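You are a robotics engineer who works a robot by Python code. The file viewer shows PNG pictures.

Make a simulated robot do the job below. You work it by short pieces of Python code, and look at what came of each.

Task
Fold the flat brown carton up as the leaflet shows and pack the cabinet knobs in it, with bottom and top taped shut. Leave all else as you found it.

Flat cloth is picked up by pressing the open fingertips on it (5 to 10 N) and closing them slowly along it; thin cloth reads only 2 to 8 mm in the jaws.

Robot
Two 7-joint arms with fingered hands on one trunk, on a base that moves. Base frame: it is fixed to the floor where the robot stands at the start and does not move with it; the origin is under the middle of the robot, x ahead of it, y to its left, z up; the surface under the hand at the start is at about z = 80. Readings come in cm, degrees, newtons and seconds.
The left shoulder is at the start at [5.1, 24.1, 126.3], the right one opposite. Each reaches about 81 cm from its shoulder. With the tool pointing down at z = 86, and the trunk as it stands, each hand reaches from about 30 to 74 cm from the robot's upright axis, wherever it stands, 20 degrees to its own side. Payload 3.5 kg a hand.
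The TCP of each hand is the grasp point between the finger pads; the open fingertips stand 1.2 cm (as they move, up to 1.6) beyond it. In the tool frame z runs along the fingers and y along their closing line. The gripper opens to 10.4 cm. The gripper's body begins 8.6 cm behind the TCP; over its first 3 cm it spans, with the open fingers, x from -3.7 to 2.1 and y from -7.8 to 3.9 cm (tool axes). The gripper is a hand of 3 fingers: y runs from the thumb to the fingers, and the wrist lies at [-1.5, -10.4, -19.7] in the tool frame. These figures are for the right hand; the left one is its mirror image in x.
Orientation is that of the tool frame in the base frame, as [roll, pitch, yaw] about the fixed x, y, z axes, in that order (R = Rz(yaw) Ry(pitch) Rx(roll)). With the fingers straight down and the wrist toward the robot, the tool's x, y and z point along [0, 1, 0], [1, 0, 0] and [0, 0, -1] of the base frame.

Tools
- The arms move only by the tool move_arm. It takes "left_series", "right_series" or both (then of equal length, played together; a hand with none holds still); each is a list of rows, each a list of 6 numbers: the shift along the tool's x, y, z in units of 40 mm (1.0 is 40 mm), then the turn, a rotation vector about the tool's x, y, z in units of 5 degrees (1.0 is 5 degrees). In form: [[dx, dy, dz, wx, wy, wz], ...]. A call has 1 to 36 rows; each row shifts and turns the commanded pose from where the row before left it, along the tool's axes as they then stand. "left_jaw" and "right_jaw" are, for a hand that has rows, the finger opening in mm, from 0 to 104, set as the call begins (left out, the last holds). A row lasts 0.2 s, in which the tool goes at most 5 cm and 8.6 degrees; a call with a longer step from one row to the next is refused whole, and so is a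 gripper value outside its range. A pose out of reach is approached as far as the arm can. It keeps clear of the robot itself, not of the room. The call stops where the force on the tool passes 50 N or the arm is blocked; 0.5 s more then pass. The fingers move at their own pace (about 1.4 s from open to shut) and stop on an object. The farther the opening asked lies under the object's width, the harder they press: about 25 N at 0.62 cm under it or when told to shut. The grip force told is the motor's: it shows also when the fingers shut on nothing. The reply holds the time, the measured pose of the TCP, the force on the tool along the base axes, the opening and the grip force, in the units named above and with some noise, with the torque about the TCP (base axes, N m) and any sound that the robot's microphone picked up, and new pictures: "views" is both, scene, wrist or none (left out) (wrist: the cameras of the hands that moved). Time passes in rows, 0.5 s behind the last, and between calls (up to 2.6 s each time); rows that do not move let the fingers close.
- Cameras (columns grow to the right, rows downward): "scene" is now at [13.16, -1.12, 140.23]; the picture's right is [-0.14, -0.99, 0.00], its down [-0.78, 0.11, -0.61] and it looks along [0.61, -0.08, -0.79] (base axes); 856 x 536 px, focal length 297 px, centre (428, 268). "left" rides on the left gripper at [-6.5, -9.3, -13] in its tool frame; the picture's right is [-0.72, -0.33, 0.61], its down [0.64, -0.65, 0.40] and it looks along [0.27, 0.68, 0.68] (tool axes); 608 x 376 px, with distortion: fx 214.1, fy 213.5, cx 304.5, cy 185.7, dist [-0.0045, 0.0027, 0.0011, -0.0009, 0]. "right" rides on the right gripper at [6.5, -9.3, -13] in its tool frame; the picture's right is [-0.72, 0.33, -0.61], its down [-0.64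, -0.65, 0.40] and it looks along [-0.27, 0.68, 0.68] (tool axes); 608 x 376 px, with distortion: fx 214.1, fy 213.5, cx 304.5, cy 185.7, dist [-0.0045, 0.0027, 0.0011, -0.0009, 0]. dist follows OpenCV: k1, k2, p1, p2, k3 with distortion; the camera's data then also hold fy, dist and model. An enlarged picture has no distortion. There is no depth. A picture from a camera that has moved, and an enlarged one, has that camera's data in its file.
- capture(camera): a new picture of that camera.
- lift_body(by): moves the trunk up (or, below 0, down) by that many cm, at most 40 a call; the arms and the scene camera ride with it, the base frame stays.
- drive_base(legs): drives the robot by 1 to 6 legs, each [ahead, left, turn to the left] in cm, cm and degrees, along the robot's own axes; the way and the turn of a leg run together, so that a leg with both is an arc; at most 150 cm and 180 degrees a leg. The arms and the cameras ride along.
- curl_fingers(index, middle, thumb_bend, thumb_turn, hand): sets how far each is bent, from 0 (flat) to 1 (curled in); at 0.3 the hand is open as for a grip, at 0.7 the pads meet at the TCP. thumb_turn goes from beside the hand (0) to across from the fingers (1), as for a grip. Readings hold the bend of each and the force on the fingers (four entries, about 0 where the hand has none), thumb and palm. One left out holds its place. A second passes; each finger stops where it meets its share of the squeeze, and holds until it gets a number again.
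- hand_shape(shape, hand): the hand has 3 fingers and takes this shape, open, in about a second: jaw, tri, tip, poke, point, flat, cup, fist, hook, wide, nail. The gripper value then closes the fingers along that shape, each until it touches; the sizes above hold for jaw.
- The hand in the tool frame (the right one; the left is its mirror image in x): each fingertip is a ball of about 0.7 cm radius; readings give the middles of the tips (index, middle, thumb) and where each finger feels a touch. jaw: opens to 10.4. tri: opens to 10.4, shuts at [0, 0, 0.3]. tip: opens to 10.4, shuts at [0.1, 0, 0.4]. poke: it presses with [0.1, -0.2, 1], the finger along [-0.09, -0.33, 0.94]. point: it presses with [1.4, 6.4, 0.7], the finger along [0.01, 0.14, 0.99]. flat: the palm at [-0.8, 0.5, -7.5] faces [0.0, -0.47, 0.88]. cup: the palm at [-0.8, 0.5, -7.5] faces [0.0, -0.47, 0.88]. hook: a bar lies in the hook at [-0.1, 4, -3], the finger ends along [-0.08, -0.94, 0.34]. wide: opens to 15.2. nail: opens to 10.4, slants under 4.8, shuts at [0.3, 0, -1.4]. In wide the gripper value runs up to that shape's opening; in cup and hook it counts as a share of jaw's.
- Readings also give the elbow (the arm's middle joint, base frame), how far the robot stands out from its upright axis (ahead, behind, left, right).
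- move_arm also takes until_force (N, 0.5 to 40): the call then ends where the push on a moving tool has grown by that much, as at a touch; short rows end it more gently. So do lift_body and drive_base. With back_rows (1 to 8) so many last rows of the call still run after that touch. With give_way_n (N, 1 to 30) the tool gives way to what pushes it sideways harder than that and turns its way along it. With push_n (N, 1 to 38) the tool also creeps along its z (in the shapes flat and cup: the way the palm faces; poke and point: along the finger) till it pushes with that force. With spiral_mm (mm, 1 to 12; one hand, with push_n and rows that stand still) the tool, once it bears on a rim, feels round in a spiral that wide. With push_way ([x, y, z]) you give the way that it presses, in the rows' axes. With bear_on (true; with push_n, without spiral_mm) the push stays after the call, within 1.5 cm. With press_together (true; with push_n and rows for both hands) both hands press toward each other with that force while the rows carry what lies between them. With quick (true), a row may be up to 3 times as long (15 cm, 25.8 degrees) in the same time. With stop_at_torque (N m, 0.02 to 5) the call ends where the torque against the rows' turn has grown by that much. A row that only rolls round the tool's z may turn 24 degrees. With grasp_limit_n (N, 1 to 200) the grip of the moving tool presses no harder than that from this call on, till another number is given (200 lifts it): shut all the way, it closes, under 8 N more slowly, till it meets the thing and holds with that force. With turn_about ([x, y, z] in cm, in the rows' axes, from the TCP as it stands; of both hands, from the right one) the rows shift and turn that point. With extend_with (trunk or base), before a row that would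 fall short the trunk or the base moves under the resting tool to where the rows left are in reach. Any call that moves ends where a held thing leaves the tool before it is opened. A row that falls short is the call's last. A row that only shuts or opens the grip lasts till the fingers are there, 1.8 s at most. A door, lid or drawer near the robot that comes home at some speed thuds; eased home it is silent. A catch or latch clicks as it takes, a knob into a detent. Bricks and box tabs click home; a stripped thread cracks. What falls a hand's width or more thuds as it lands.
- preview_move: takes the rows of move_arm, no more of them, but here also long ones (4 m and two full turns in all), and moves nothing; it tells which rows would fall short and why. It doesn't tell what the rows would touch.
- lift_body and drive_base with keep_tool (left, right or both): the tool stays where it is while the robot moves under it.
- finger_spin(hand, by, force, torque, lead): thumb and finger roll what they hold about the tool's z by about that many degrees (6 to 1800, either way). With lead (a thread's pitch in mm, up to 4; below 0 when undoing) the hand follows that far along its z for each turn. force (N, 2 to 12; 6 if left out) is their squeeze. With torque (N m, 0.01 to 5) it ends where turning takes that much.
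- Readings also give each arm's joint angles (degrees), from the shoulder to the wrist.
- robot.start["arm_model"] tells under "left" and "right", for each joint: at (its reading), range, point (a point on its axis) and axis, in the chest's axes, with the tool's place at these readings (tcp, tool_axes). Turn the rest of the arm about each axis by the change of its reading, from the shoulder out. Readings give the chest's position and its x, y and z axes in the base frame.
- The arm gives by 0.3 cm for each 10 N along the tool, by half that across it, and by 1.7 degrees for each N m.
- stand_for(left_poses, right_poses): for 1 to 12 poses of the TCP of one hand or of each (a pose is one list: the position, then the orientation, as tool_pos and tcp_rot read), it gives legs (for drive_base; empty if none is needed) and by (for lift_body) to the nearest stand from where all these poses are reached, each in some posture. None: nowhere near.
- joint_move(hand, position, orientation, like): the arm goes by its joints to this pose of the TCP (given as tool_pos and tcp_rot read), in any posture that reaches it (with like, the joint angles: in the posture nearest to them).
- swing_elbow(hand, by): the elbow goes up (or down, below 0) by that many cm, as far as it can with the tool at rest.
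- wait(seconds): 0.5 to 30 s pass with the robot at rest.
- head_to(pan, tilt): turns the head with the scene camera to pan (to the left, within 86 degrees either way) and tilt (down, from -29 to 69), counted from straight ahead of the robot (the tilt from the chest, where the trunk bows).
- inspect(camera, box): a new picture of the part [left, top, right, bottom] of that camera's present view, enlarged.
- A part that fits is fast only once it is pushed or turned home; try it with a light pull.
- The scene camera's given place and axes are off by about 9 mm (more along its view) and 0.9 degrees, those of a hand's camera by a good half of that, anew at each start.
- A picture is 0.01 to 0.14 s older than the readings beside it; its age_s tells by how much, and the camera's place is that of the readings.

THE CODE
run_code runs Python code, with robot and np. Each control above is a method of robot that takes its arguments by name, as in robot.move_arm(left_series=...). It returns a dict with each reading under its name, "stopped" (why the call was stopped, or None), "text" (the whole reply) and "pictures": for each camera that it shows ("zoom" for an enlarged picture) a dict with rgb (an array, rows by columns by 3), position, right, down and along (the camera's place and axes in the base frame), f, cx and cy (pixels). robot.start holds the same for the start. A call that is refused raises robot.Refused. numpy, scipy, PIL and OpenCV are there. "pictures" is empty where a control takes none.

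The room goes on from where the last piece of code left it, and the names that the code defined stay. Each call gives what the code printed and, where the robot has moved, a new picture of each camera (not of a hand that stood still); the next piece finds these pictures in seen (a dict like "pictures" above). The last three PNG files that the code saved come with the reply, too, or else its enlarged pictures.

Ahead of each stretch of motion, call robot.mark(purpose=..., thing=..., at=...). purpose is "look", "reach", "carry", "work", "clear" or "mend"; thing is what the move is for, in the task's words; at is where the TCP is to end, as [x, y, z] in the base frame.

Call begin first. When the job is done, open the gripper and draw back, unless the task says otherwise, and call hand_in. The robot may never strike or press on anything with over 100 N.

Request:
begin()

```text
The code runs in /workdir/runs/start0.
time: 0.0
left_tool_pos: [42.9, 9.07, 101.74]
left_tcp_rot: [179.9, 0.0, 90.0]
left_ft_force: [-1.2, -0.3, -0.9]
left_moment: [-0.02, 0.03, 0.0]
left_finger_gap: 10.34
left_gripper_force: 0.2
left_shape: jaw
left_bend: [0.3, 0.3, 0.3, 0.97]
left_finger forces: [0.1, 0.1, 0.1, 0.0, 0.0, 0.0]
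left_fingertips: [[-0.6, 5.77, 0.3], [1.07, 5.88, 0.42], [-0.01, -5.86, 0.23]]
left_joint angles: [26.5, -4.3, -27.5, 127.3, -11.9, -115.0, 20.6]
left_elbow: [18.43, 20.41, 99.69]
right_tool_pos: [40.67, -23.95, 92.95]
right_tcp_rot: [179.9, 0.0, 90.0]
right_ft_force: [0.6, 0.3, -0.2]
right_moment: [0.0, 0.03, 0.02]
right_finger_gap: 10.37
right_gripper_force: 0.1
right_shape: jaw
right_bend: [0.3, 0.3, 0.3, 0.97]
right_finger forces: [0.0, 0.1, 0.0, 0.0, 0.1, 0.0]
right_fingertips: [[0.7, 5.81, 0.37], [-1.12, 5.93, 0.43], [-0.04, -5.95, 0.23]]
right_joint angles: [4.9, 17.8, -6.2, 132.6, 10.3, -93.3, 16.4]
right_elbow: [7.82, -32.9, 97.19]
trunk travel left (down, up): [-35.9, 39.5]
robot x, y, heading: [0.05, -0.19, -0.1]
stands out: [50.5, 24.0, 29.7, 39.0]
chest position: [2.97, 0.1, 126.5]
chest axes: [[0.9964, 0.0, -0.0853], [0.0, 1.0, 0.0], [0.0853, 0.0, 0.9964]]
head pan, tilt: [-7.8, 52.3]
at 0 s; pictures: scene, right, left
```

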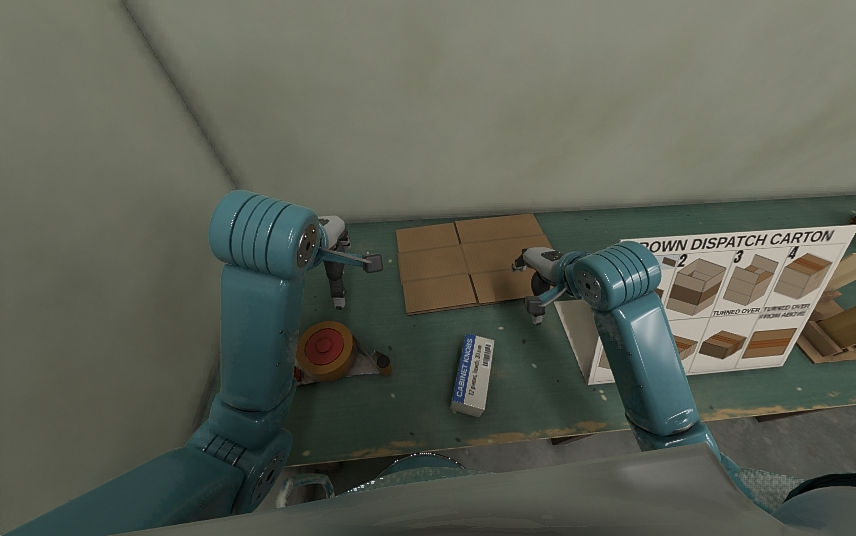

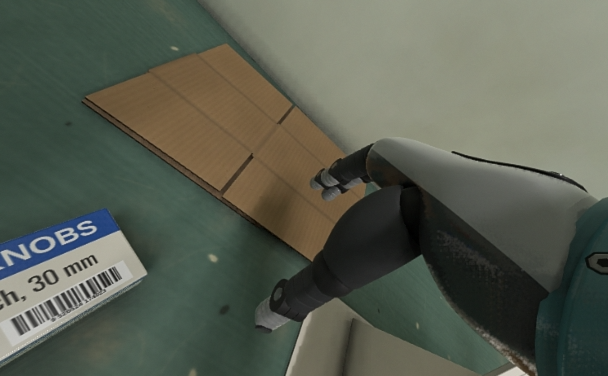

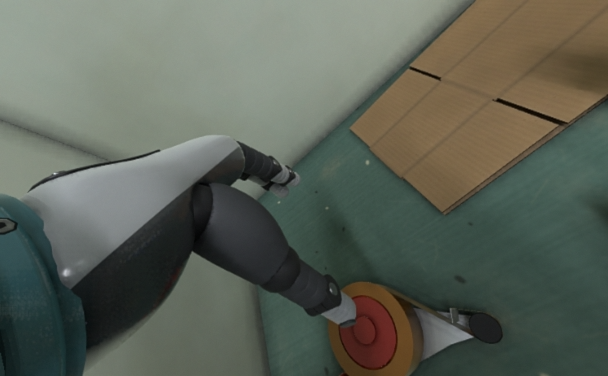

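```python
from PIL import Image
import os
print(robot.start.keys())
print(robot.start['arm_model'])
def save(p,name):
    Image.fromarray(np.asarray(p['rgb']).astype('uint8')).save(name)
r=robot.inspect(camera='scene',box=[600,215,856,395]); save(r['pictures']['zoom'],'leaf.png'); print(r['text'])
r=robot.inspect(camera='scene',box=[380,195,580,325]); save(r['pictures']['zoom'],'carton.png')
r=robot.inspect(camera='scene',box=[280,300,520,430]); save(r['pictures']['zoom'],'gun.png')
```

```text
dict_keys(['stopped', 'text', 'time', 'left_tool_pos', 'left_tcp_rot', 'left_ft_force', 'left_moment', 'left_finger_gap', 'left_gripper_force', 'left_shape', 'left_bend', 'left_finger forces', 'left_fingertips', 'left_joint angles', 'left_elbow', 'right_tool_pos', 'right_tcp_rot', 'right_ft_force', 'right_moment', 'right_finger_gap', 'right_gripper_force', 'right_shape', 'right_bend', 'right_finger forces', 'right_fingertips', 'right_joint angles', 'right_elbow', 'trunk travel left (down, up)', 'robot x, y, heading', 'stands out', 'chest position', 'chest axes', 'head pan, tilt', 'pictures', 'arm_model'])
{'left': {'at': [26.52, -4.35, -27.45, 127.35, -11.93, -115.05, 20.64], 'range': [[-66.0, 170.0], [-23.0, 147.0], [-147.0, 147.0], [2.0, 144.0], [-164.0, 164.0], [-115.0, 115.0], [-172.0, 172.0]], 'point': [[2.0, 17.35, 0.0], [2.0, 24.05, 0.0], [6.03, 23.37, -8.07], [17.67, 20.45, -25.68], [23.15, 16.63, -19.12], [29.75, 10.58, -2.44], [33.42, 10.58, -6.54]], 'axis': [[0.0, -1.0, 0.0], [0.8948, 0.0, 0.4466], [-0.4453, 0.0758, 0.8922], [-0.4425, -0.8849, -0.1457], [-0.3487, 0.3194, -0.8811], [-0.2622, -0.9358, -0.2355], [-0.6676, -0.0003, 0.7445]], 'slides': [False, False, False, False, False, False, False], 'tcp': [41.83, 9.08, -21.21], 'tool_axes': [[-0.0003, 1.0, 0.0002], [0.9964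, 0.0003, 0.0851], [0.0851, 0.0002, -0.9964]]}, 'right': {'at': [4.95, 17.75, -6.16, 132.65, 10.27, -93.26, 16.37], 'range': [[-66.0, 170.0], [-23.0, 147.0], [-147.0, 147.0], [2.0, 144.0], [-164.0, 164.0], [-115.0, 115.0], [-172.0, 172.0]], 'point': [[2.0, -17.35, 0.0], [2.0, -24.05, 0.0], [2.74, -26.81, -8.59], [7.33, -32.95, -28.46], [15.45, -30.89, -24.29], [28.23, -25.56, -11.38], [31.9, -25.56, -15.48]], 'axis': [[0.0, -1.0, 0.0], [-0.9963, 0.0, -0.0862], [0.0821, -0.3049, -0.9488], [0.0807, -0.9469, 0.3112], [0.675, 0.2817, 0.6819], [0.2101, -0.9594, 0.1883], [0.6677, 0.0002, -0.7444]], 'slides': [False, False, False, False, False, False, False], 'tcp': [40.32, -24.05, -30.14], 'tool_axes': [[-0.0003, 1.0, -0.0001], [0.9964, 0.0003, 0.0852], [0.0852, -0.0001, -0.9964]]}}
2.98 times; it has an f, cx and cy of its own
at 0 s; pictures: leaf.png, carton.png, gun.png
```

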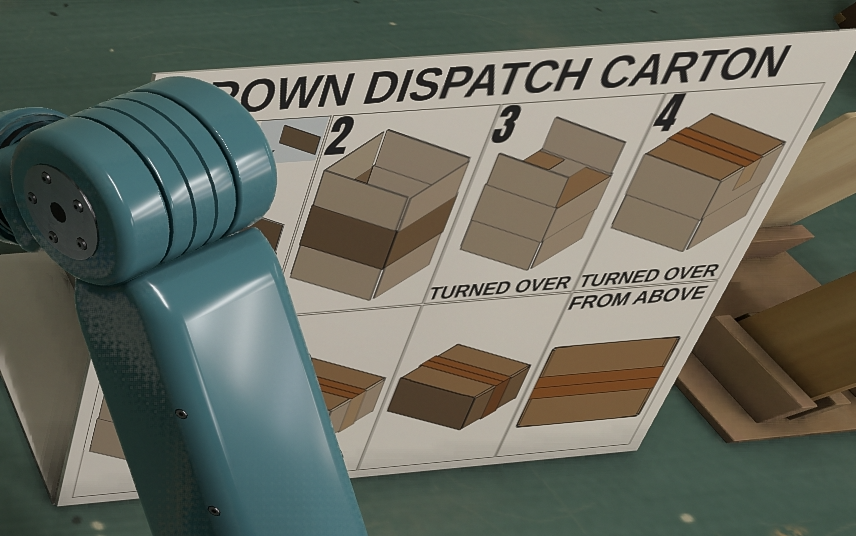

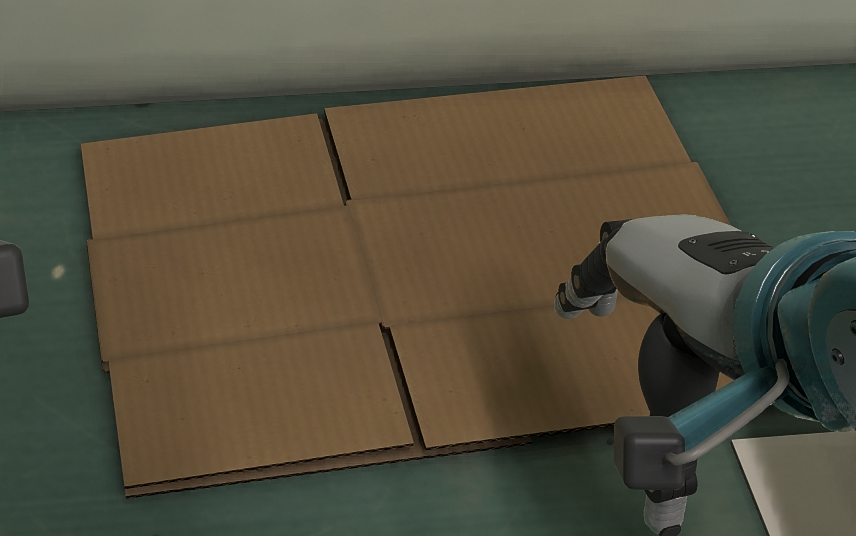

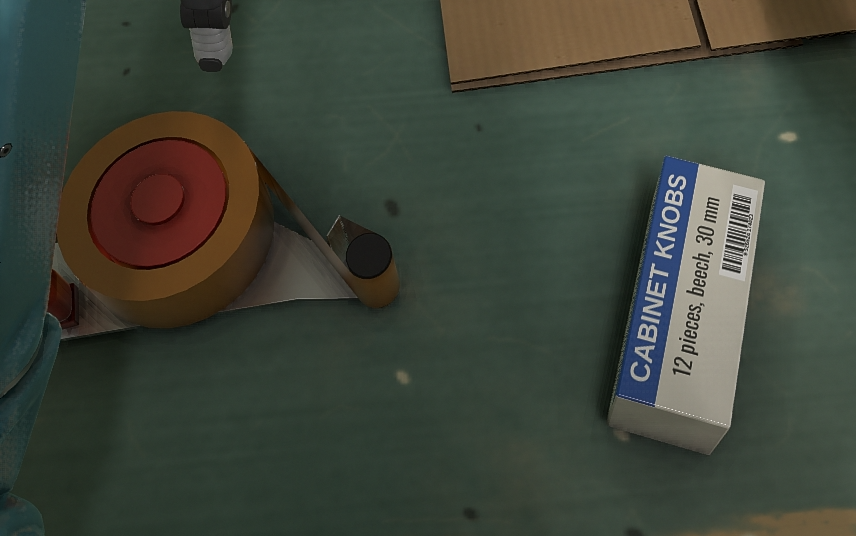

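```python
import cv2
from scipy.spatial.transform import Rotation as Rot
P0=robot.start['pictures']
for k,p in P0.items():
    print(k,{a:(b if a!='rgb' else b.shape) for a,b in p.items()})
def ray(p,u,v):
    f=p['f']; fy=p.get('fy',f)
    x=(u-p['cx'])/f; y=(v-p['cy'])/fy
    if 'dist' in p and p['dist'] is not None:
        K=np.array([[f,0,p['cx']],[0,fy,p['cy']],[0,0,1.]])
        q=cv2.undistortPoints(np.array([[[u,v]]],float),K,np.array(p['dist'],float))[0,0]; x,y=q
    d=np.array(p['right'])*x+np.array(p['down'])*y+np.array(p['along'])
    return np.array(p['position'],float),d/np.linalg.norm(d)
def onz(p,u,v,z=80):
    o,d=ray(p,u,v); return o+d*(z-o[2])/d[2]
def proj(p,X):
    X=np.array(X,float)-np.array(p['position'])
    z=X@np.array(p['along']); x=X@np.array(p['right'])/z; y=X@np.array(p['down'])/z
    if 'dist' in p and p['dist'] is not None:
        k1,k2,p1,p2,k3=p['dist']; r2=x*x+y*y; g=1+k1*r2+k2*r2**2+k3*r2**3
        x,y=x*g+2*p1*x*y+p2*(r2+2*x*x), y*g+p1*(r2+2*y*y)+2*p2*x*y
    return np.array([p['cx']+p['f']*x,p['cy']+p.get('fy',p['f'])*y])
def tri(*obs):
    A=np.zeros((3,3)); b=np.zeros(3); L=[]
    for p,u,v in obs:
        o,d=ray(p,u,v); M=np.eye(3)-np.outer(d,d); A+=M; b+=M@o; L.append((o,M))
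    X=np.linalg.solve(A,b)
    return X,[round(float(np.linalg.norm(M@(X-o))),2) for o,M in L]
np.set_printoptions(precision=2,suppress=True,linewidth=160)
def zoom(cam,box,name):
    r=robot.inspect(camera=cam,box=box); p=r['pictures']['zoom']; save(p,name); return p
zc=robot.inspect(camera='scene',box=[380,195,580,325])['pictures']['zoom']
for n,(u,v) in dict(farL=(81,143),farR=(646,75),nearL=(125,497),nearLtop=(124,486),slotnear=(418,445),slotfar=(320,111),creaseLfar=(88,240),creaseLnear=(103,360),midfar=(347,203),midnear=(384,324),creaseRfar=(697,162)).items():
    print(n,onz(zc,u,v,80.6))
zoom('right',[60,20,380,280],'a.png'); zoom('left',[330,0,608,230],'b.png'); zoom('left',[300,240,520,376],'c.png')
```

```text
scene {'position': array([ 13.16,  -1.12, 140.23]), 'right': array([-0.1364, -0.9907,  0.    ]), 'down': array([-0.7833,  0.1079, -0.6122]), 'along': array([ 0.6064, -0.0835, -0.7907]), 'f': 297.1, 'cx': 428.0, 'cy': 268.0, 'age_s': 0.041, 'rgb': (536, 856, 3)}
right {'position': array([ 31.27, -17.56, 105.99]), 'right': array([ 0.3264, -0.7188,  0.614 ]), 'down': array([-0.6516, -0.6416, -0.4048]), 'along': array([ 0.6848, -0.2679, -0.6777]), 'f': 214.1, 'cx': 304.5, 'cy': 185.7, 'fy': 213.5, 'dist': array([-0.0045,  0.0027,  0.0011, -0.0009,  0.    ]), 'model': 'radial', 'age_s': 0.016, 'rgb': (376, 608, 3)}
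left {'position': array([ 33.48,   2.55, 114.62]), 'right': array([-0.3265, -0.7192, -0.6133]), 'down': array([-0.6534,  0.6405, -0.4034]), 'along': array([ 0.683 ,  0.269 , -0.6791]), 'f': 214.1, 'cx': 304.5, 'cy': 185.7, 'fy': 213.5, 'dist': array([-0.0045,  0.0027,  0.0011, -0.0009,  0.    ]), 'model': 'radial', 'age_s': 0.038, 'rgb': (376, 608, 3)}
farL [73.66 -0.3  80.6 ]
farR [ 74.99 -40.98  80.6 ]
nearL [46.1  -0.76 80.6 ]
nearLtop [46.79 -0.77 80.6 ]
slotnear [ 47.14 -17.44  80.6 ]
slotfar [ 74.53 -17.08  80.6 ]
creaseLfar [64.88 -0.12 80.6 ]
creaseLnear [55.4  -0.31 80.6 ]
midfar [ 65.75 -17.2   80.6 ]
midnear [ 55.73 -17.42  80.6 ]
creaseRfar [ 66.19 -41.36  80.6 ]
at 0 s; pictures: a.png, b.png, c.png
```

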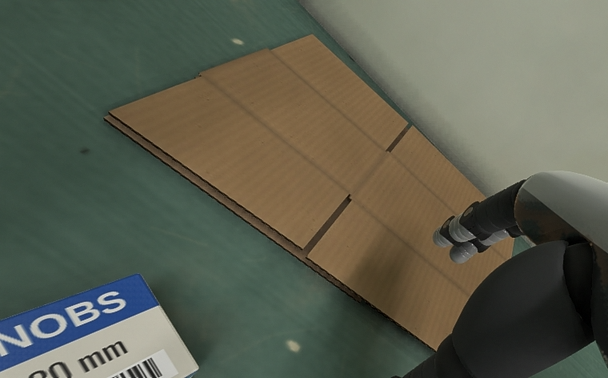

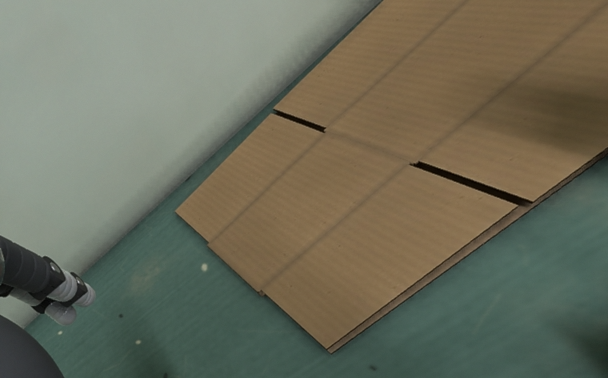

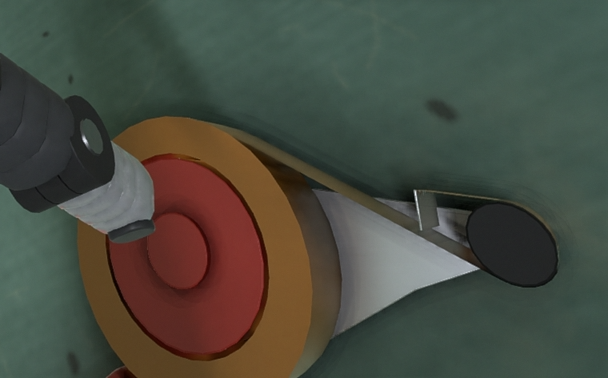

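```python
zoom('scene',[660,240,803,330],'a.png'); zoom('scene',[670,290,830,390],'b.png'); zoom('scene',[385,255,500,327],'c.png')
S=P0['scene']
for n,(u,v,z) in dict(front1=(300,463,80),front2=(600,428,80),front3=(840,400,80),back1=(380,221,80),back2=(700,203,80),leafA=(589,385,80),leafB=(783,368,80),leafC=(556,301,80),knob1=(451,411,80),knob2=(480,418,80),roll=(323,346,86),roller=(383,361,86),left=(222,350,80)).items():
    print(n,onz(S,u,v,z))
print(tri((S,407,313),(P0['right'],83,101),(P0['left'],445,214)))
print(tri((S,396,230),(P0['right'],226,43),(P0['left'],350,128)))
print(tri((S,468,273),(P0['right'],252,155),(P0['left'],496,99)))
```

```text
front1 [20.79 19.8  80.  ]
front2 [ 18.84 -33.32  80.  ]
front3 [ 17.08 -81.    80.  ]
back1 [78.47  4.04 80.  ]
back2 [ 73.04 -94.12  80.  ]
leafA [ 26.24 -34.85  80.  ]
leafB [ 24.02 -75.5   80.  ]
leafC [ 45.47 -36.07  80.  ]
knob1 [25.3  -7.13 80.  ]
knob2 [ 23.4  -12.21  80.  ]
roll [38.75 15.69 86.  ]
roller [34.24  4.42 86.  ]
left [43.59 38.62 80.  ]
(array([45.36, -1.07, 80.71]), [1.15, 0.71, 0.47])
(array([72.97, -0.19, 80.12]), [0.75, 0.45, 0.39])
(array([ 54.54, -17.34,  81.11]), [0.97, 0.55, 0.46])
at 0 s; pictures: a.png, b.png, c.png
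```

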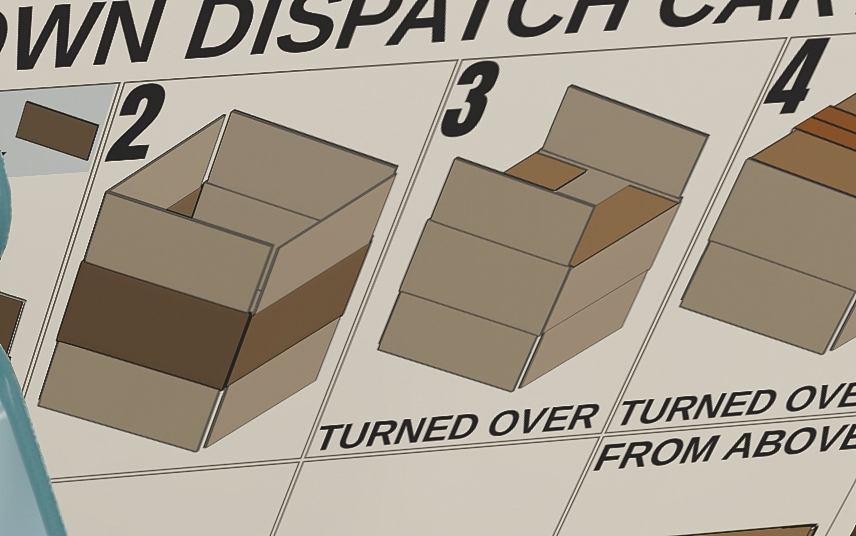

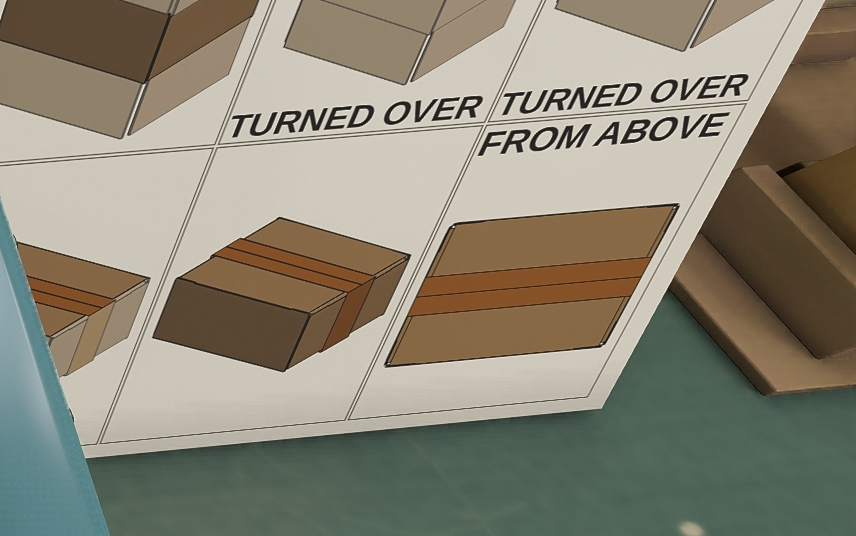

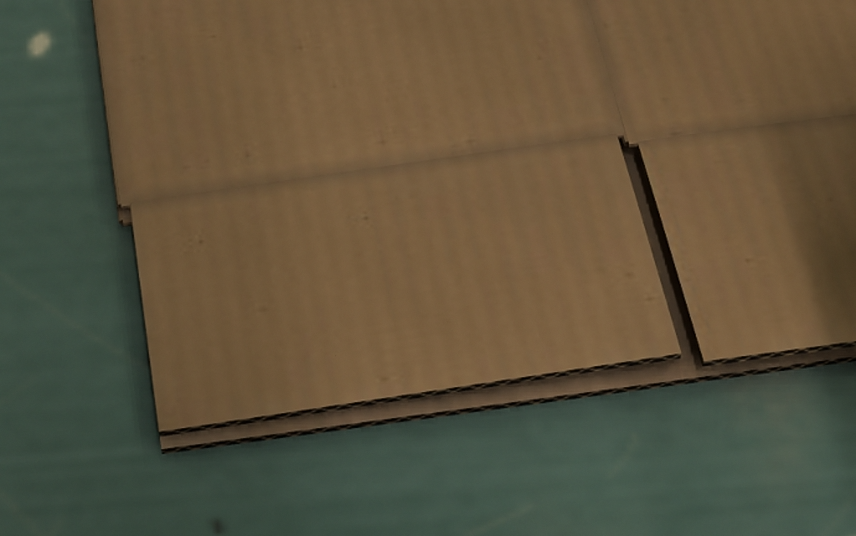

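```python
robot.mark(purpose='look',thing='tape gun and the wall on the left',at=[42.9,9.07,101.74])
r=robot.head_to(pan=45,tilt=55); print(r['text']); SL=r['pictures']['scene']; print({a:b for a,b in SL.items() if a!='rgb'})
```

```text
time: 1.6
left_tool_pos: [42.9, 9.07, 101.74]
left_tcp_rot: [179.9, 0.0, 90.0]
left_ft_force: [-0.1, 0.9, 1.0]
left_moment: [-0.04, 0.0, 0.0]
left_finger_gap: 10.34
left_gripper_force: 0.0
left_shape: jaw
left_bend: [0.3, 0.3, 0.3, 0.97]
left_finger forces: [0.0, 0.0, 0.0, 0.0, 0.1, 0.1]
left_fingertips: [[-0.6, 5.77, 0.3], [1.07, 5.88, 0.42], [-0.01, -5.86, 0.23]]
left_joint angles: [26.5, -4.3, -27.5, 127.4, -11.9, -115.0, 20.6]
left_elbow: [18.43, 20.41, 99.69]
right_tool_pos: [40.67, -23.94, 92.95]
right_tcp_rot: [179.9, 0.0, 90.0]
right_ft_force: [0.3, 0.0, 0.8]
right_moment: [0.02, -0.02, -0.01]
right_finger_gap: 10.37
right_gripper_force: 0.0
right_shape: jaw
right_bend: [0.3, 0.3, 0.3, 0.97]
right_finger forces: [0.0, 0.1, 0.1, 0.0, 0.0, 0.0]
right_fingertips: [[0.7, 5.81, 0.37], [-1.12, 5.93, 0.43], [-0.04, -5.95, 0.23]]
right_joint angles: [4.9, 17.7, -6.2, 132.6, 10.3, -93.3, 16.4]
right_elbow: [7.82, -32.9, 97.19]
trunk travel left (down, up): [-35.9, 39.5]
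robot x, y, heading: [0.05, -0.19, -0.1]
stands out: [50.5, 24.0, 29.7, 39.0]
chest position: [2.97, 0.1, 126.5]
chest axes: [[0.9964, 0.0, -0.0853], [0.0, 1.0, 0.0], [0.0853, 0.0, 0.9964]]
head pan, tilt: [45.0, 55.1]
{'position': array([ 10.57,   5.61, 139.82]), 'right': array([ 0.71, -0.71,  0.  ]), 'down': array([-0.58, -0.58, -0.57]), 'along': array([ 0.4 ,  0.4 , -0.82]), 'f': 297.1, 'cx': 428.0, 'cy': 268.0, 'age_s': 0.024}
at 2 s; pictures: scene
```

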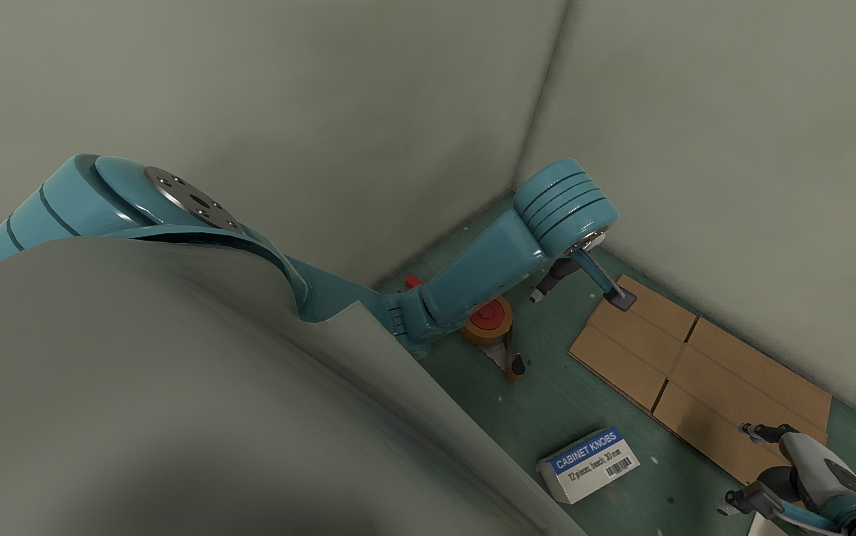

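```python
for n,(u,v,z) in dict(corner=(513,190,80),wall1=(372,288,80),wall2=(450,234,80),handle_end=(409,278,83),roll=(487,314,86),roller=(518,368,86),back2=(850,408,80),back1=(610,248,80)).items():
    print(n,onz(SL,u,v,z))
print(tri((S,323,346),(SL,487,313),(P0['left'],365,330)))
print(tri((S,383,361),(SL,518,368),(P0['left'],487,327)))
z1=zoom('scene',[390,260,560,390],'a.png'); z2=zoom('scene',[520,410,663,510],'b.png'); z3=zoom('scene',[555,260,856,500],'c.png')
```

```text
corner [78.36 37.29 80.  ]
wall1 [26.74 40.37 80.  ]
wall2 [52.05 38.8  80.  ]
handle_end [33.57 34.74 83.  ]
roll [37.53 15.95 86.  ]
roller [33.08  5.36 86.  ]
back2 [ 72.93 -42.3   80.  ]
back1 [77.68  6.43 80.  ]
(array([37.57, 15.41, 86.84]), [0.71, 0.59, 0.64])
(array([33.13,  4.55, 87.1 ]), [0.69, 0.94, 0.57])
at 2 s; pictures: a.png, b.png, c.png
```

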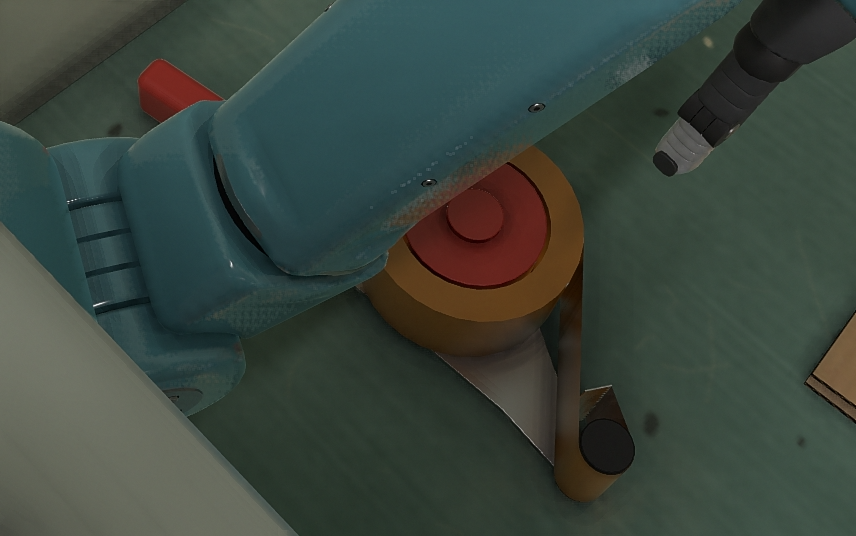

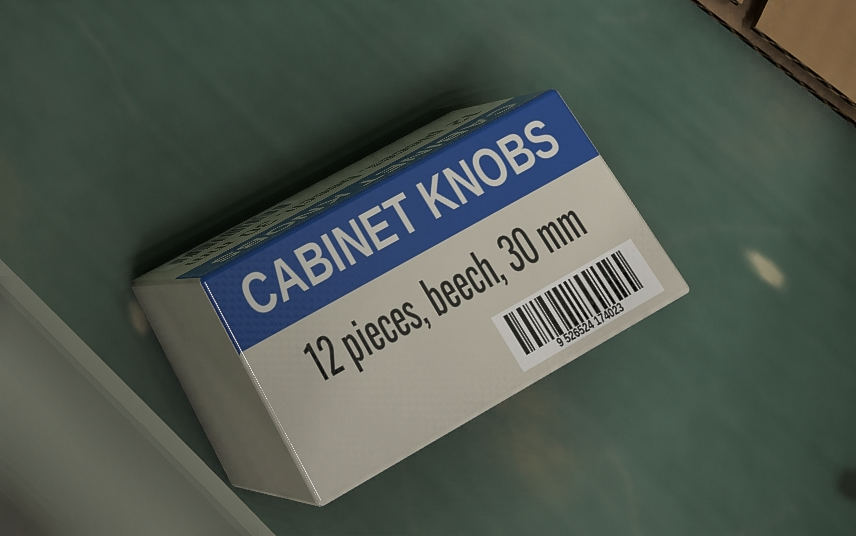

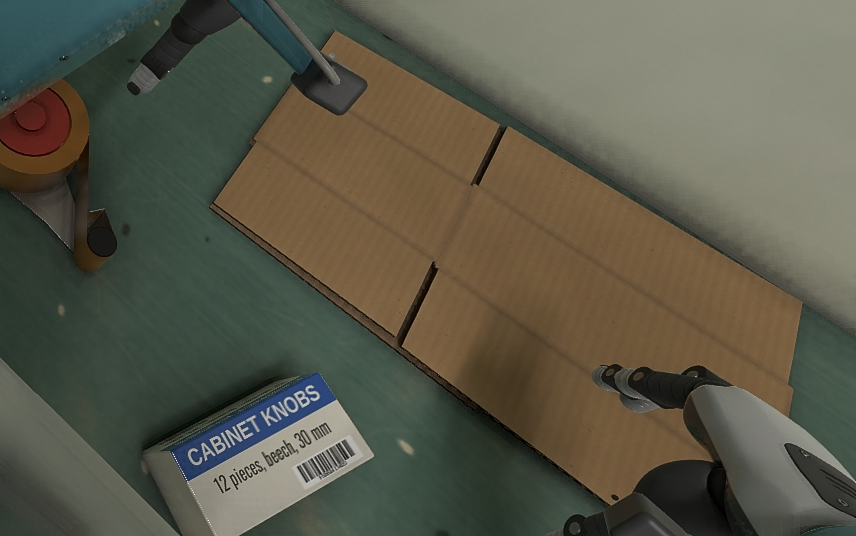

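```python
print({a:b for a,b in z1.items() if a!='rgb'})
zl=robot.inspect(camera='left',box=[330,0,608,230])['pictures']['zoom']; print({a:b for a,b in zl.items() if a!='rgb'})
zSL_tips=zoom('scene',[700,400,843,530],'b.png')
robot.mark(purpose='look',thing='leaflet',at=[40.67,-23.95,92.95])
r=robot.head_to(pan=-45,tilt=55); SR=r['pictures']['scene']; print({a:b for a,b in SR.items() if a!='rgb'})
zR1=zoom('scene',[380,220,640,440],'a.png')
```

```text
{'position': array([ 10.57,   5.61, 139.82]), 'right': array([ 0.71, -0.71,  0.  ]), 'down': array([-0.58, -0.58, -0.57]), 'along': array([ 0.4 ,  0.4 , -0.82]), 'f': 1225.1, 'cx': 234.2, 'cy': 33.0, 'age_s': 0.024}
{'position': array([ 33.48,   2.55, 114.62]), 'right': array([-0.33, -0.72, -0.61]), 'down': array([-0.65,  0.64, -0.4 ]), 'along': array([ 0.68,  0.27, -0.68]), 'f': 348.9, 'cx': 101.7, 'cy': 305.2, 'age_s': 0.021}
{'position': array([ 10.57,  -5.61, 139.82]), 'right': array([-0.71, -0.71,  0.  ]), 'down': array([-0.58,  0.58, -0.57]), 'along': array([ 0.4 , -0.4 , -0.82]), 'f': 297.1, 'cx': 428.0, 'cy': 268.0, 'age_s': 0.015}
at 4 s; pictures: scene, b.png, a.png
```

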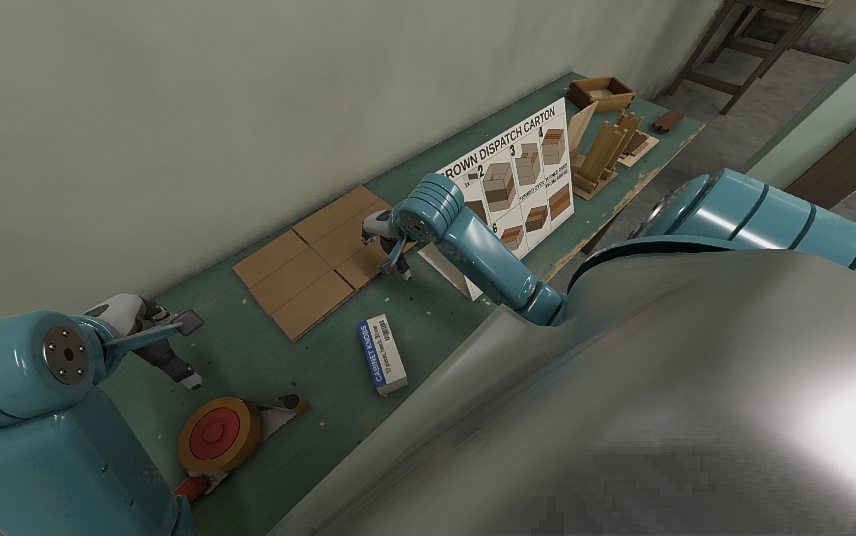

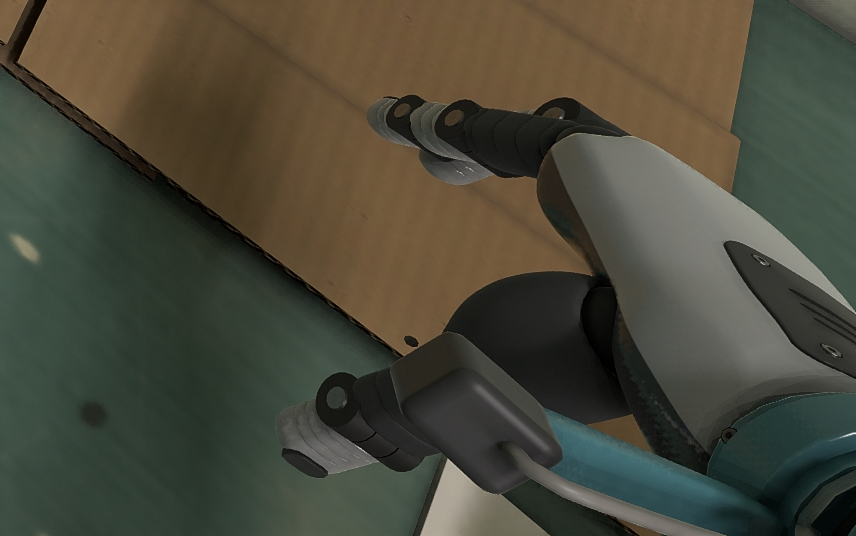

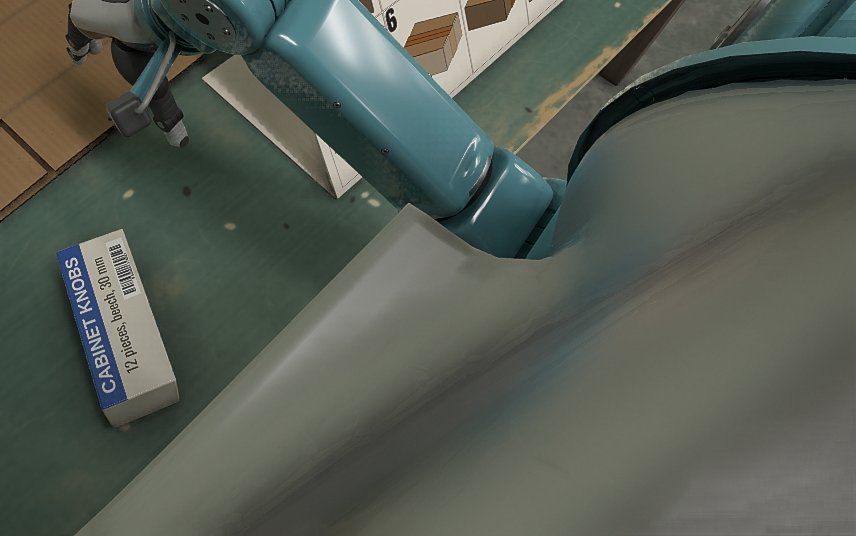

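```python
zR1=zoom('scene',[420,140,563,270],'a.png'); zR2=zoom('scene',[165,380,325,510],'b.png'); zR3=zoom('scene',[220,170,430,350],'c.png')
print(tri((S,855,225),(SR,564,97)), tri((S,589,385),(SR,473,301)), tri((S,783,368),(SR,573,213)))
print(tri((S,556,301),(SR,418,252)))
```

```text
(array([ 44.12, -91.41,  99.4 ]), [0.72, 0.72]) (array([ 28.5 , -40.3 ,  70.79]), [0.34, 0.34]) (array([ 24.86, -80.05,  77.05]), [0.62, 0.62])
(array([ 50.36, -41.34,  71.18]), [0.17, 0.17])
at 4 s; pictures: a.png, b.png, c.png
```

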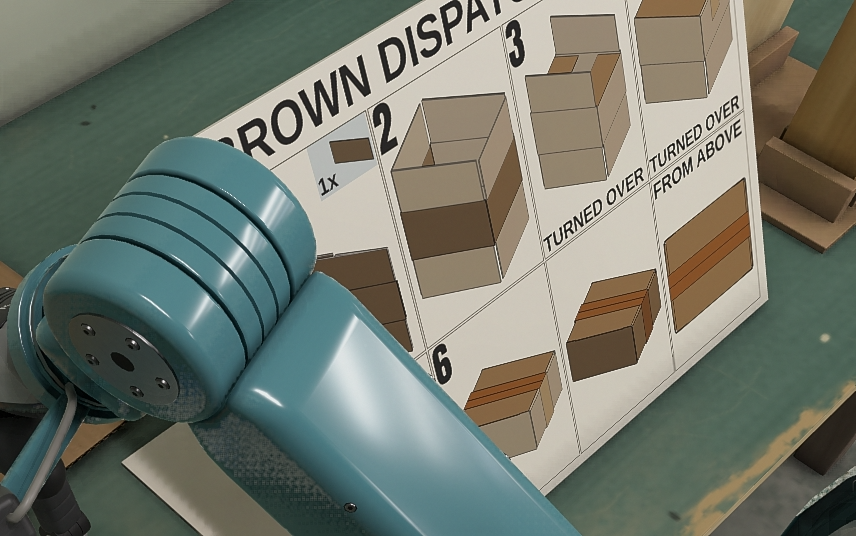

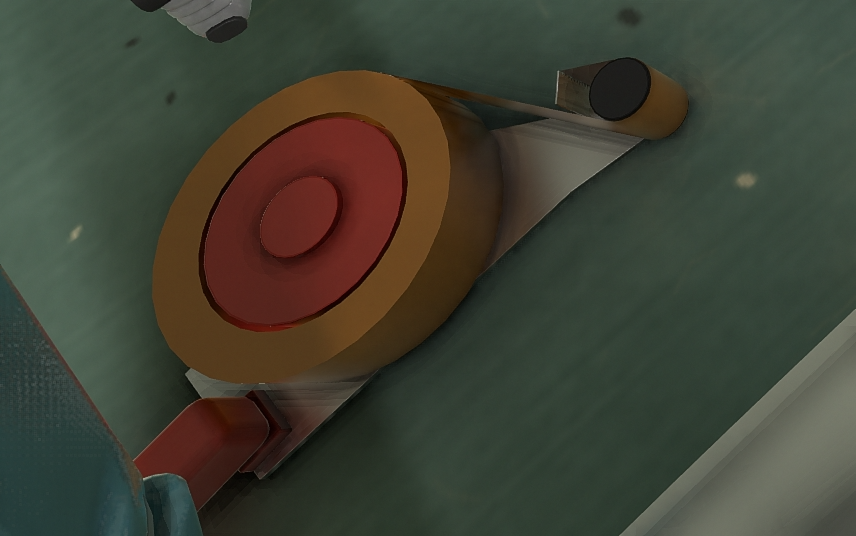

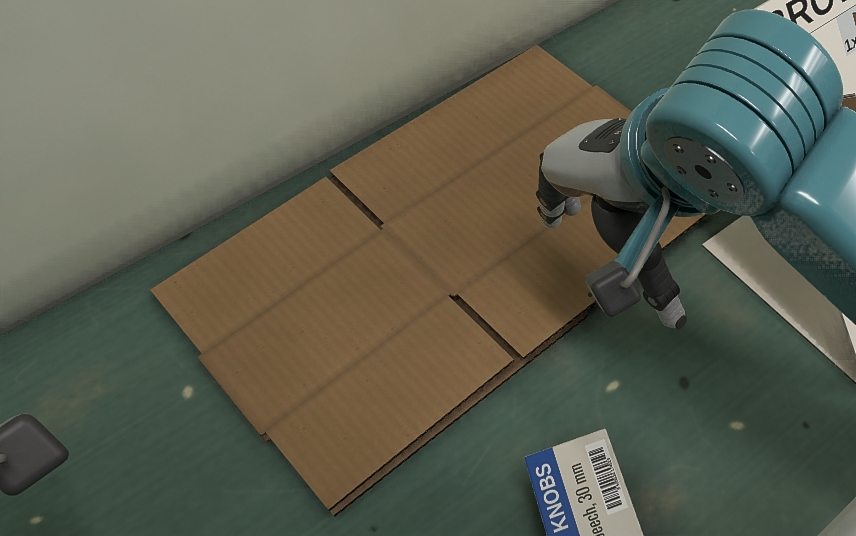

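```python
from scipy.optimize import least_squares
def vz(p,box):
    H,W=p['rgb'].shape[:2]; s=min(W/(box[2]-box[0]),H/(box[3]-box[1]))
    q={k:p[k] for k in ('position','right','down','along')}
    q['f']=p['f']*s; q['cx']=(p['cx']-(box[0]+box[2])/2)*s+W/2; q['cy']=(p['cy']-(box[1]+box[3])/2)*s+H/2
    return q
print(vz(SL,[390,260,560,390]), z1['cx'],z1['cy'])
zg=vz(S,[280,300,520,430]); zc6=vz(S,[385,255,500,327])
zr=zoom('right',[60,20,380,280],'a.png'); zl=zoom('left',[330,0,608,230],'b.png'); zlg=robot.inspect(camera='left',box=[300,240,520,376])['pictures']['zoom']
zrt=zoom('right',[230,140,400,350],'c.png')
zlt=robot.inspect(camera='left',box=[240,150,400,340])['pictures']['zoom']; save(zlt,'d.png')
```

```text
{'position': array([ 10.57,   5.61, 139.82]), 'right': array([ 0.71, -0.71,  0.  ]), 'down': array([-0.58, -0.58, -0.57]), 'along': array([ 0.4 ,  0.4 , -0.82]), 'f': 1224.9661538461537, 'cx': 234.21538461538464, 'cy': 32.98461538461541} 234.2 33.0
at 4 s; pictures: b.png, c.png, d.png
```

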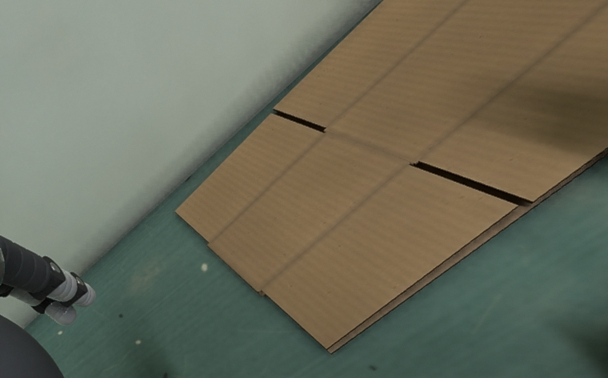

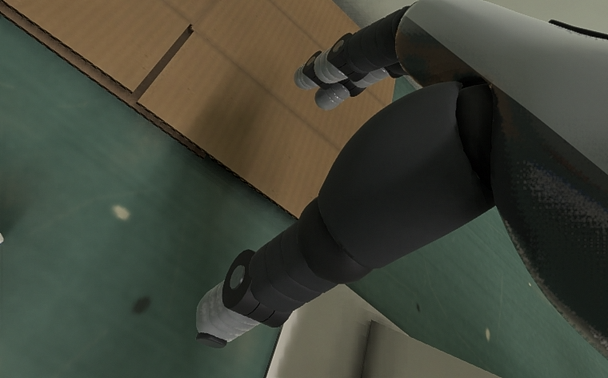

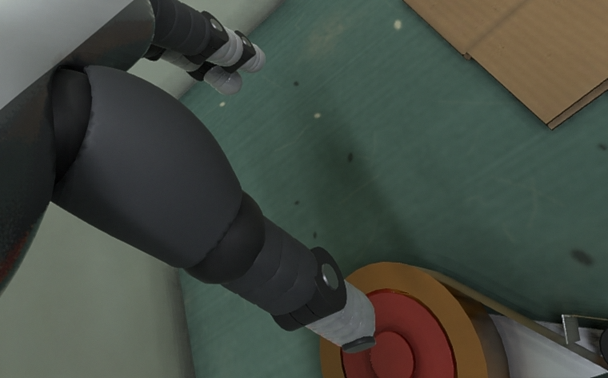

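```python
def Rrpy(rpy): return Rot.from_euler('xyz',rpy,degrees=True).as_matrix()
def pose(r,h): return np.array(r[h+'_tool_pos'],float),Rrpy(r[h+'_tcp_rot'])
def tips(r,h):
    p,R=pose(r,h); return np.array(r[h+'_fingertips'])@R.T+p
CAL={'scene':np.zeros(6),'left':np.zeros(6),'right':np.zeros(6)}
def cor(p,cam,c=None):
    c=CAL[cam] if c is None else c
    M=np.array([p['right'],p['down'],p['along']]).T
    M2=M@Rot.from_rotvec(np.radians(c[3:])).as_matrix()
    q=dict(p); q['position']=np.array(p['position'])+M@c[:3]; q['right'],q['down'],q['along']=M2.T
    return q
OBS=[]; KNOWN={}; ONTABLE=set()
def ob(name,*L,sig=1.5):
    for p,cam,u,v in L: OBS.append((name,{k:p[k] for k in p if k!='rgb'},cam,u,v,sig))
s='scene'
ob('nL',(zc,s,125,496),(zc6,s,162,451),(z3,s,209,208),(zR3,s,333,515),(zr,'right',103,117),(zl,'left',331,352))
ob('fL',(zc,s,81,143),(z3,s,335,30),(zR3,s,150,291),(zr,'right',312,34),(zl,'left',175,212))
ob('fR',(zc,s,646,75),(z3,s,803,302),(zR3,s,537,45))
ob('sB',(zc,s,426,447),(zc6,s,703,363),(z3,s,401,346),(zR3,s,525,356),(zr,'right',307,258),(zl,'left',533,202))
ob('sA',(zc,s,413,443),(zc6,s,681,355),(z3,s,395,335),(zR3,s,515,358),(zr,'right',303,249),(zl,'left',518,205))
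ob('fsB',(zc,s,325,108),(z3,s,508,127),(zR3,s,331,171),(zr,'right',412,124),(zl,'left',276,109))
ob('spot1',(zc,s,57,271),(z3,s,267,79),(zR3,s,187,392),(zr,'right',237,42),(zl,'left',204,267),(zlt,'left',397,24))
ob('spot2',(zg,s,788,137),(z3,s,406,447),(zR3,s,613,386),(zr,'right',292,346),(zSL_tips,s,25,248),(z2,s,764,268))
ob('spot3',(zg,s,391,207),(z1,s,651,424),(zR2,s,629,17),(zlg,'left',441,109),(zlt,'left',582,257))
ob('spot4',(zg,s,403,377),(z3,s,60,310),(zR2,s,745,180))
ob('roller',(zg,s,369,255),(z1,s,607,446),(zR2,s,620,89),(zlg,'left',513,244))
ob('hub',(zg,s,157,198),(z1,s,475,214),(zR2,s,300,216),(zlg,'left',177,250))
ob('blade',(zg,s,340,216),(z1,s,611,386),(zR2,s,557,71),(zlg,'left',415,190))
ONTABLE|={'spot1','spot2','spot3','spot4'}
tr=tips(robot.start,'right'); tl=tips(robot.start,'left')
KNOWN.update(ri=tr[0],rm=tr[1],rt=tr[2],li=tl[0],lm=tl[1],lt=tl[2])
ob('rt',(zSL_tips,s,300,440),(zR3,s,675,315),(zrt,'right',215,325),sig=6)
ob('ri',(zc,s,568,308),(zSL_tips,s,383,118),(zR3,s,553,220),(zrt,'right',304,80),sig=3)
ob('rm',(zc,s,603,305),(zSL_tips,s,440,165),(zR3,s,572,206),(zrt,'right',327,99),sig=3)
ob('lt',(zg,s,211,52),(z1,s,675,155),(z3,s,141,80),(zlt,'left',355,330),sig=6)
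ob('li',(zlt,'left',254,60),sig=3); ob('lm',(zlt,'left',229,82),sig=3)
TZ=[80.0,0.5]
def bundle(verbose=True):
    names=sorted({o[0] for o in OBS}-set(KNOWN))
    X0=[]
    for n in names:
        X0.append(tri(*[(cor(o[1],o[2]),o[3],o[4]) for o in OBS if o[0]==n])[0])
    cams=['scene','left','right']
    x0=np.concatenate([np.concatenate([CAL[c] for c in cams]),[TZ[0]],np.ravel(X0)])
    def res(x):
        C={c:x[6*i:6*i+6] for i,c in enumerate(cams)}; tz=x[18]; X=dict(zip(names,x[19:].reshape(-1,3))); X.update(KNOWN)
        r=[]
        for n,p,cam,u,v,sg in OBS: r+=list((proj(cor(p,cam,C[cam]),X[n])-[u,v])/sg)
        r+=list(C['scene']/[.5,.5,.7,.55,.55,.55])+list(C['left']/.33)+list(C['right']/.33)
        r+=[(X[n][2]-tz)/0.03 for n in ONTABLE]+[(tz-TZ[0])/TZ[1]]
        return np.array(r)
    so=least_squares(res,x0,loss='soft_l1'); x=so.x
    for i,c in enumerate(cams): CAL[c]=x[6*i:6*i+6]
    PT=dict(zip(names,x[19:].reshape(-1,3)))
    if verbose:
        print(CAL,'table',x[18]); rr=res(x)[:2*len(OBS)].reshape(-1,2)
        print('rms',np.sqrt((rr**2).mean()),[(OBS[i][0],OBS[i][2],rr[i]) for i in range(len(OBS)) if np.abs(rr[i]).max()>2])
        for n in names: print(n,PT[n])
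    return PT
PT=bundle()
```

```text
{'scene': array([-0.22, -0.22, -1.11, -0.75,  0.15, -1.  ]), 'left': array([-0.15, -0.27,  0.24, -0.15, -0.23,  0.25]), 'right': array([-0.12, -0.54,  0.39,  0.22,  0.06, -0.07])} table 79.7608667764897
rms 0.5264821369307923 [('lt', 'left', array([-0.28, -2.68]))]
blade [35.72  5.95 85.29]
fL [72.6   0.13 80.35]
fR [ 74.19 -40.6   81.07]
fsB [ 73.   -16.96  81.35]
hub [37.75 15.76 85.61]
nL [45.33 -0.76 80.11]
roller [33.27  4.43 85.41]
sA [ 46.31 -17.24  80.98]
sB [ 45.97 -17.92  80.88]
spot1 [62.07  2.27 79.76]
spot2 [ 39.79 -21.57  79.76]
spot3 [38.13  3.47 79.76]
spot4 [28.37  3.36 79.76]
at 4 s; pictures: none, as the robot has not moved
```

```python
def OZ(p,u,v,z,cam='scene'): return onz(cor(p,cam),u,v,z)
TZ0=79.8
print('carton')
for n,(p,u,v,z) in dict(Lfar=(zc,88,240,80.4),Lnear=(zc,101,362,80.4),Lnear6=(zc6,119,207,80.4),Afar=(zc,344,205,81.1),Bfar=(zc,351,200,81.1),Anear=(zc6,620,137,81.1),Bnear=(zc6,638,146,81.1),Rfar=(zc,697,162,80.8),Rfar2=(zR3,597,86,80.8),Rfar3=(zSL_tips,740,138,80.8),Cslot=(zSL_tips,153,180,80.1)).items(): print(n,OZ(p,u,v,z))
print('leaflet')
for n,(p,u,v) in dict(A=(S,589,385),B=(S,783,368),C=(S,556,301),A2=(SR,473,301),B2=(SR,573,213),C2=(SR,418,252)).items(): print(n,OZ(p,u,v,TZ0))
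for z in (95,100,102,105,108): print(z,OZ(S,622,240,z),OZ(S,855,225,z),OZ(SR,564,97,z))
print('walls')
for p,u,v in [(SL,513,190),(SL,372,288),(SL,450,234),(zc,0,111),(zc,400,93),(zc,850,64),(zR3,0,335),(zR3,610,3),(S,700,203),(S,300,463),(S,600,428)]: print(OZ(p,u,v,TZ0))
print('knobs')
for z in (84,85,86):
    print(z,[OZ(z2,u,v,z) for u,v in [(203,277),(555,89),(689,292),(322,506)]])
print([OZ(z2,u,v,TZ0) for u,v in [(134,283),(233,486)]])
print('gun roll',[OZ(zg,u,v,85.2) for u,v in [(58,215),(258,190),(175,112),(140,300)]])
print('roller',[OZ(zg,u,v,85.4) for u,v in [(346,255),(392,255),(369,233),(369,278)]])
print('blade',OZ(zg,326,237,85.3),OZ(z1,585,392,85.3),OZ(zR2,557,104,85.3))
print('plate',[OZ(zR2,u,v,80.1) for u,v in [(186,374),(261,478),(376,372),(572,192),(643,140),(494,129)]])
print('handle',[OZ(zR2,u,v,84.0) for u,v in [(203,399),(247,398),(269,428),(195,508),(135,462)]],[OZ(z1,u,v,84.0) for u,v in [(160,59),(139,75),(220,97),(140,105)]])
```

```text
carton
Lfar [63.89  0.15 80.4 ]
Lnear [54.31 -0.02 80.4 ]
Lnear6 [54.3  -0.09 80.4 ]
Afar [ 64.38 -16.66  81.1 ]
Bfar [ 64.75 -17.2   81.1 ]
Anear [ 54.71 -17.03  81.1 ]
Bnear [ 54.28 -17.56  81.1 ]
Rfar [ 65.75 -41.38  80.8 ]
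Rfar2 [ 65.62 -41.31  80.8 ]
Rfar3 [ 65.88 -41.39  80.8 ]
Cslot [ 46.11 -24.31  80.1 ]
leaflet
A [ 25.59 -35.85  79.8 ]
B [ 23.93 -78.07  79.8 ]
C [ 45.13 -36.7   79.8 ]
A2 [ 25.73 -35.65  79.8 ]
B2 [ 24.42 -77.83  79.8 ]
C2 [ 44.89 -36.2   79.8 ]
95 [ 49.84 -47.55  95.  ] [  48.18 -102.48   95.  ] [  48.92 -102.25   95.  ]
100 [ 45.83 -42.5  100.  ] [ 44.35 -91.49 100.  ] [ 44.72 -91.66 100.  ]
102 [ 44.22 -40.48 102.  ] [ 42.81 -87.09 102.  ] [ 43.04 -87.42 102.  ]
105 [ 41.81 -37.45 105.  ] [ 40.51 -80.5  105.  ] [ 40.52 -81.07 105.  ]
108 [ 39.4  -34.42 108.  ] [ 38.21 -73.9  108.  ] [ 38.   -74.72 108.  ]
walls
[78.12 37.25 79.8 ]
[25.94 39.68 79.8 ]
[51.52 38.43 79.8 ]
[76.99  5.6  79.8 ]
[ 75.63 -23.05  79.8 ]
[ 74.96 -57.02  79.8 ]
[77.15 10.63 79.8 ]
[ 75.45 -51.    79.8 ]
[ 74.16 -95.81  79.8 ]
[19.27 19.82 79.8 ]
[ 18.01 -34.42  79.8 ]
knobs
84 [array([25.33, -7.94, 84.  ]), array([ 37.74, -13.01,  84.  ]), array([ 35.5 , -18.36,  84.  ]), array([ 23.08, -13.28,  84.  ])]
85 [array([25.06, -7.7 , 85.  ]), array([ 37.26, -12.68,  85.  ]), array([ 35.05, -17.94,  85.  ]), array([ 22.85, -12.95,  85.  ])]
86 [array([24.79, -7.47, 86.  ]), array([ 36.77, -12.36,  86.  ]), array([ 34.6 , -17.52,  86.  ]), array([ 22.62, -12.63,  86.  ])]
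[array([24.72, -7.46, 79.8 ]), array([ 22.52, -12.52,  79.8 ])]
gun roll [array([37.6 , 21.15, 85.2 ]), array([37.75, 10.4 , 85.2 ]), array([43.14, 15.3 , 85.2 ]), array([32.41, 16.3 , 85.2 ])]
roller [array([33.43,  5.62, 85.4 ]), array([33.14,  3.19, 85.4 ]), array([34.49,  4.37, 85.4 ]), array([32.06,  4.45, 85.4 ])]
blade [34.59  6.68 85.3 ] [34.6   6.59 85.3 ] [34.58  6.61 85.3 ]
plate [array([38.06, 23.45, 80.1 ]), array([32.56, 22.62, 80.1 ]), array([32.77, 17.93, 80.1 ]), array([33.15,  8.99, 80.1 ]), array([32.82,  5.7 , 80.1 ]), array([37.86, 10.24, 80.1 ])]
handle [array([35.04, 21.45, 84.  ]), array([33.92, 20.26, 84.  ]), array([32.42, 20.04, 84.  ]), array([31.92, 22.88, 84.  ]), array([34.82, 23.95, 84.  ])] [array([33.32, 34.19, 84.  ]), array([31.79, 34.21, 84.  ]), array([34.01, 30.13, 84.  ]), array([30.55, 32.75, 84.  ])]
at 4 s; pictures: none, as the robot has not moved
```

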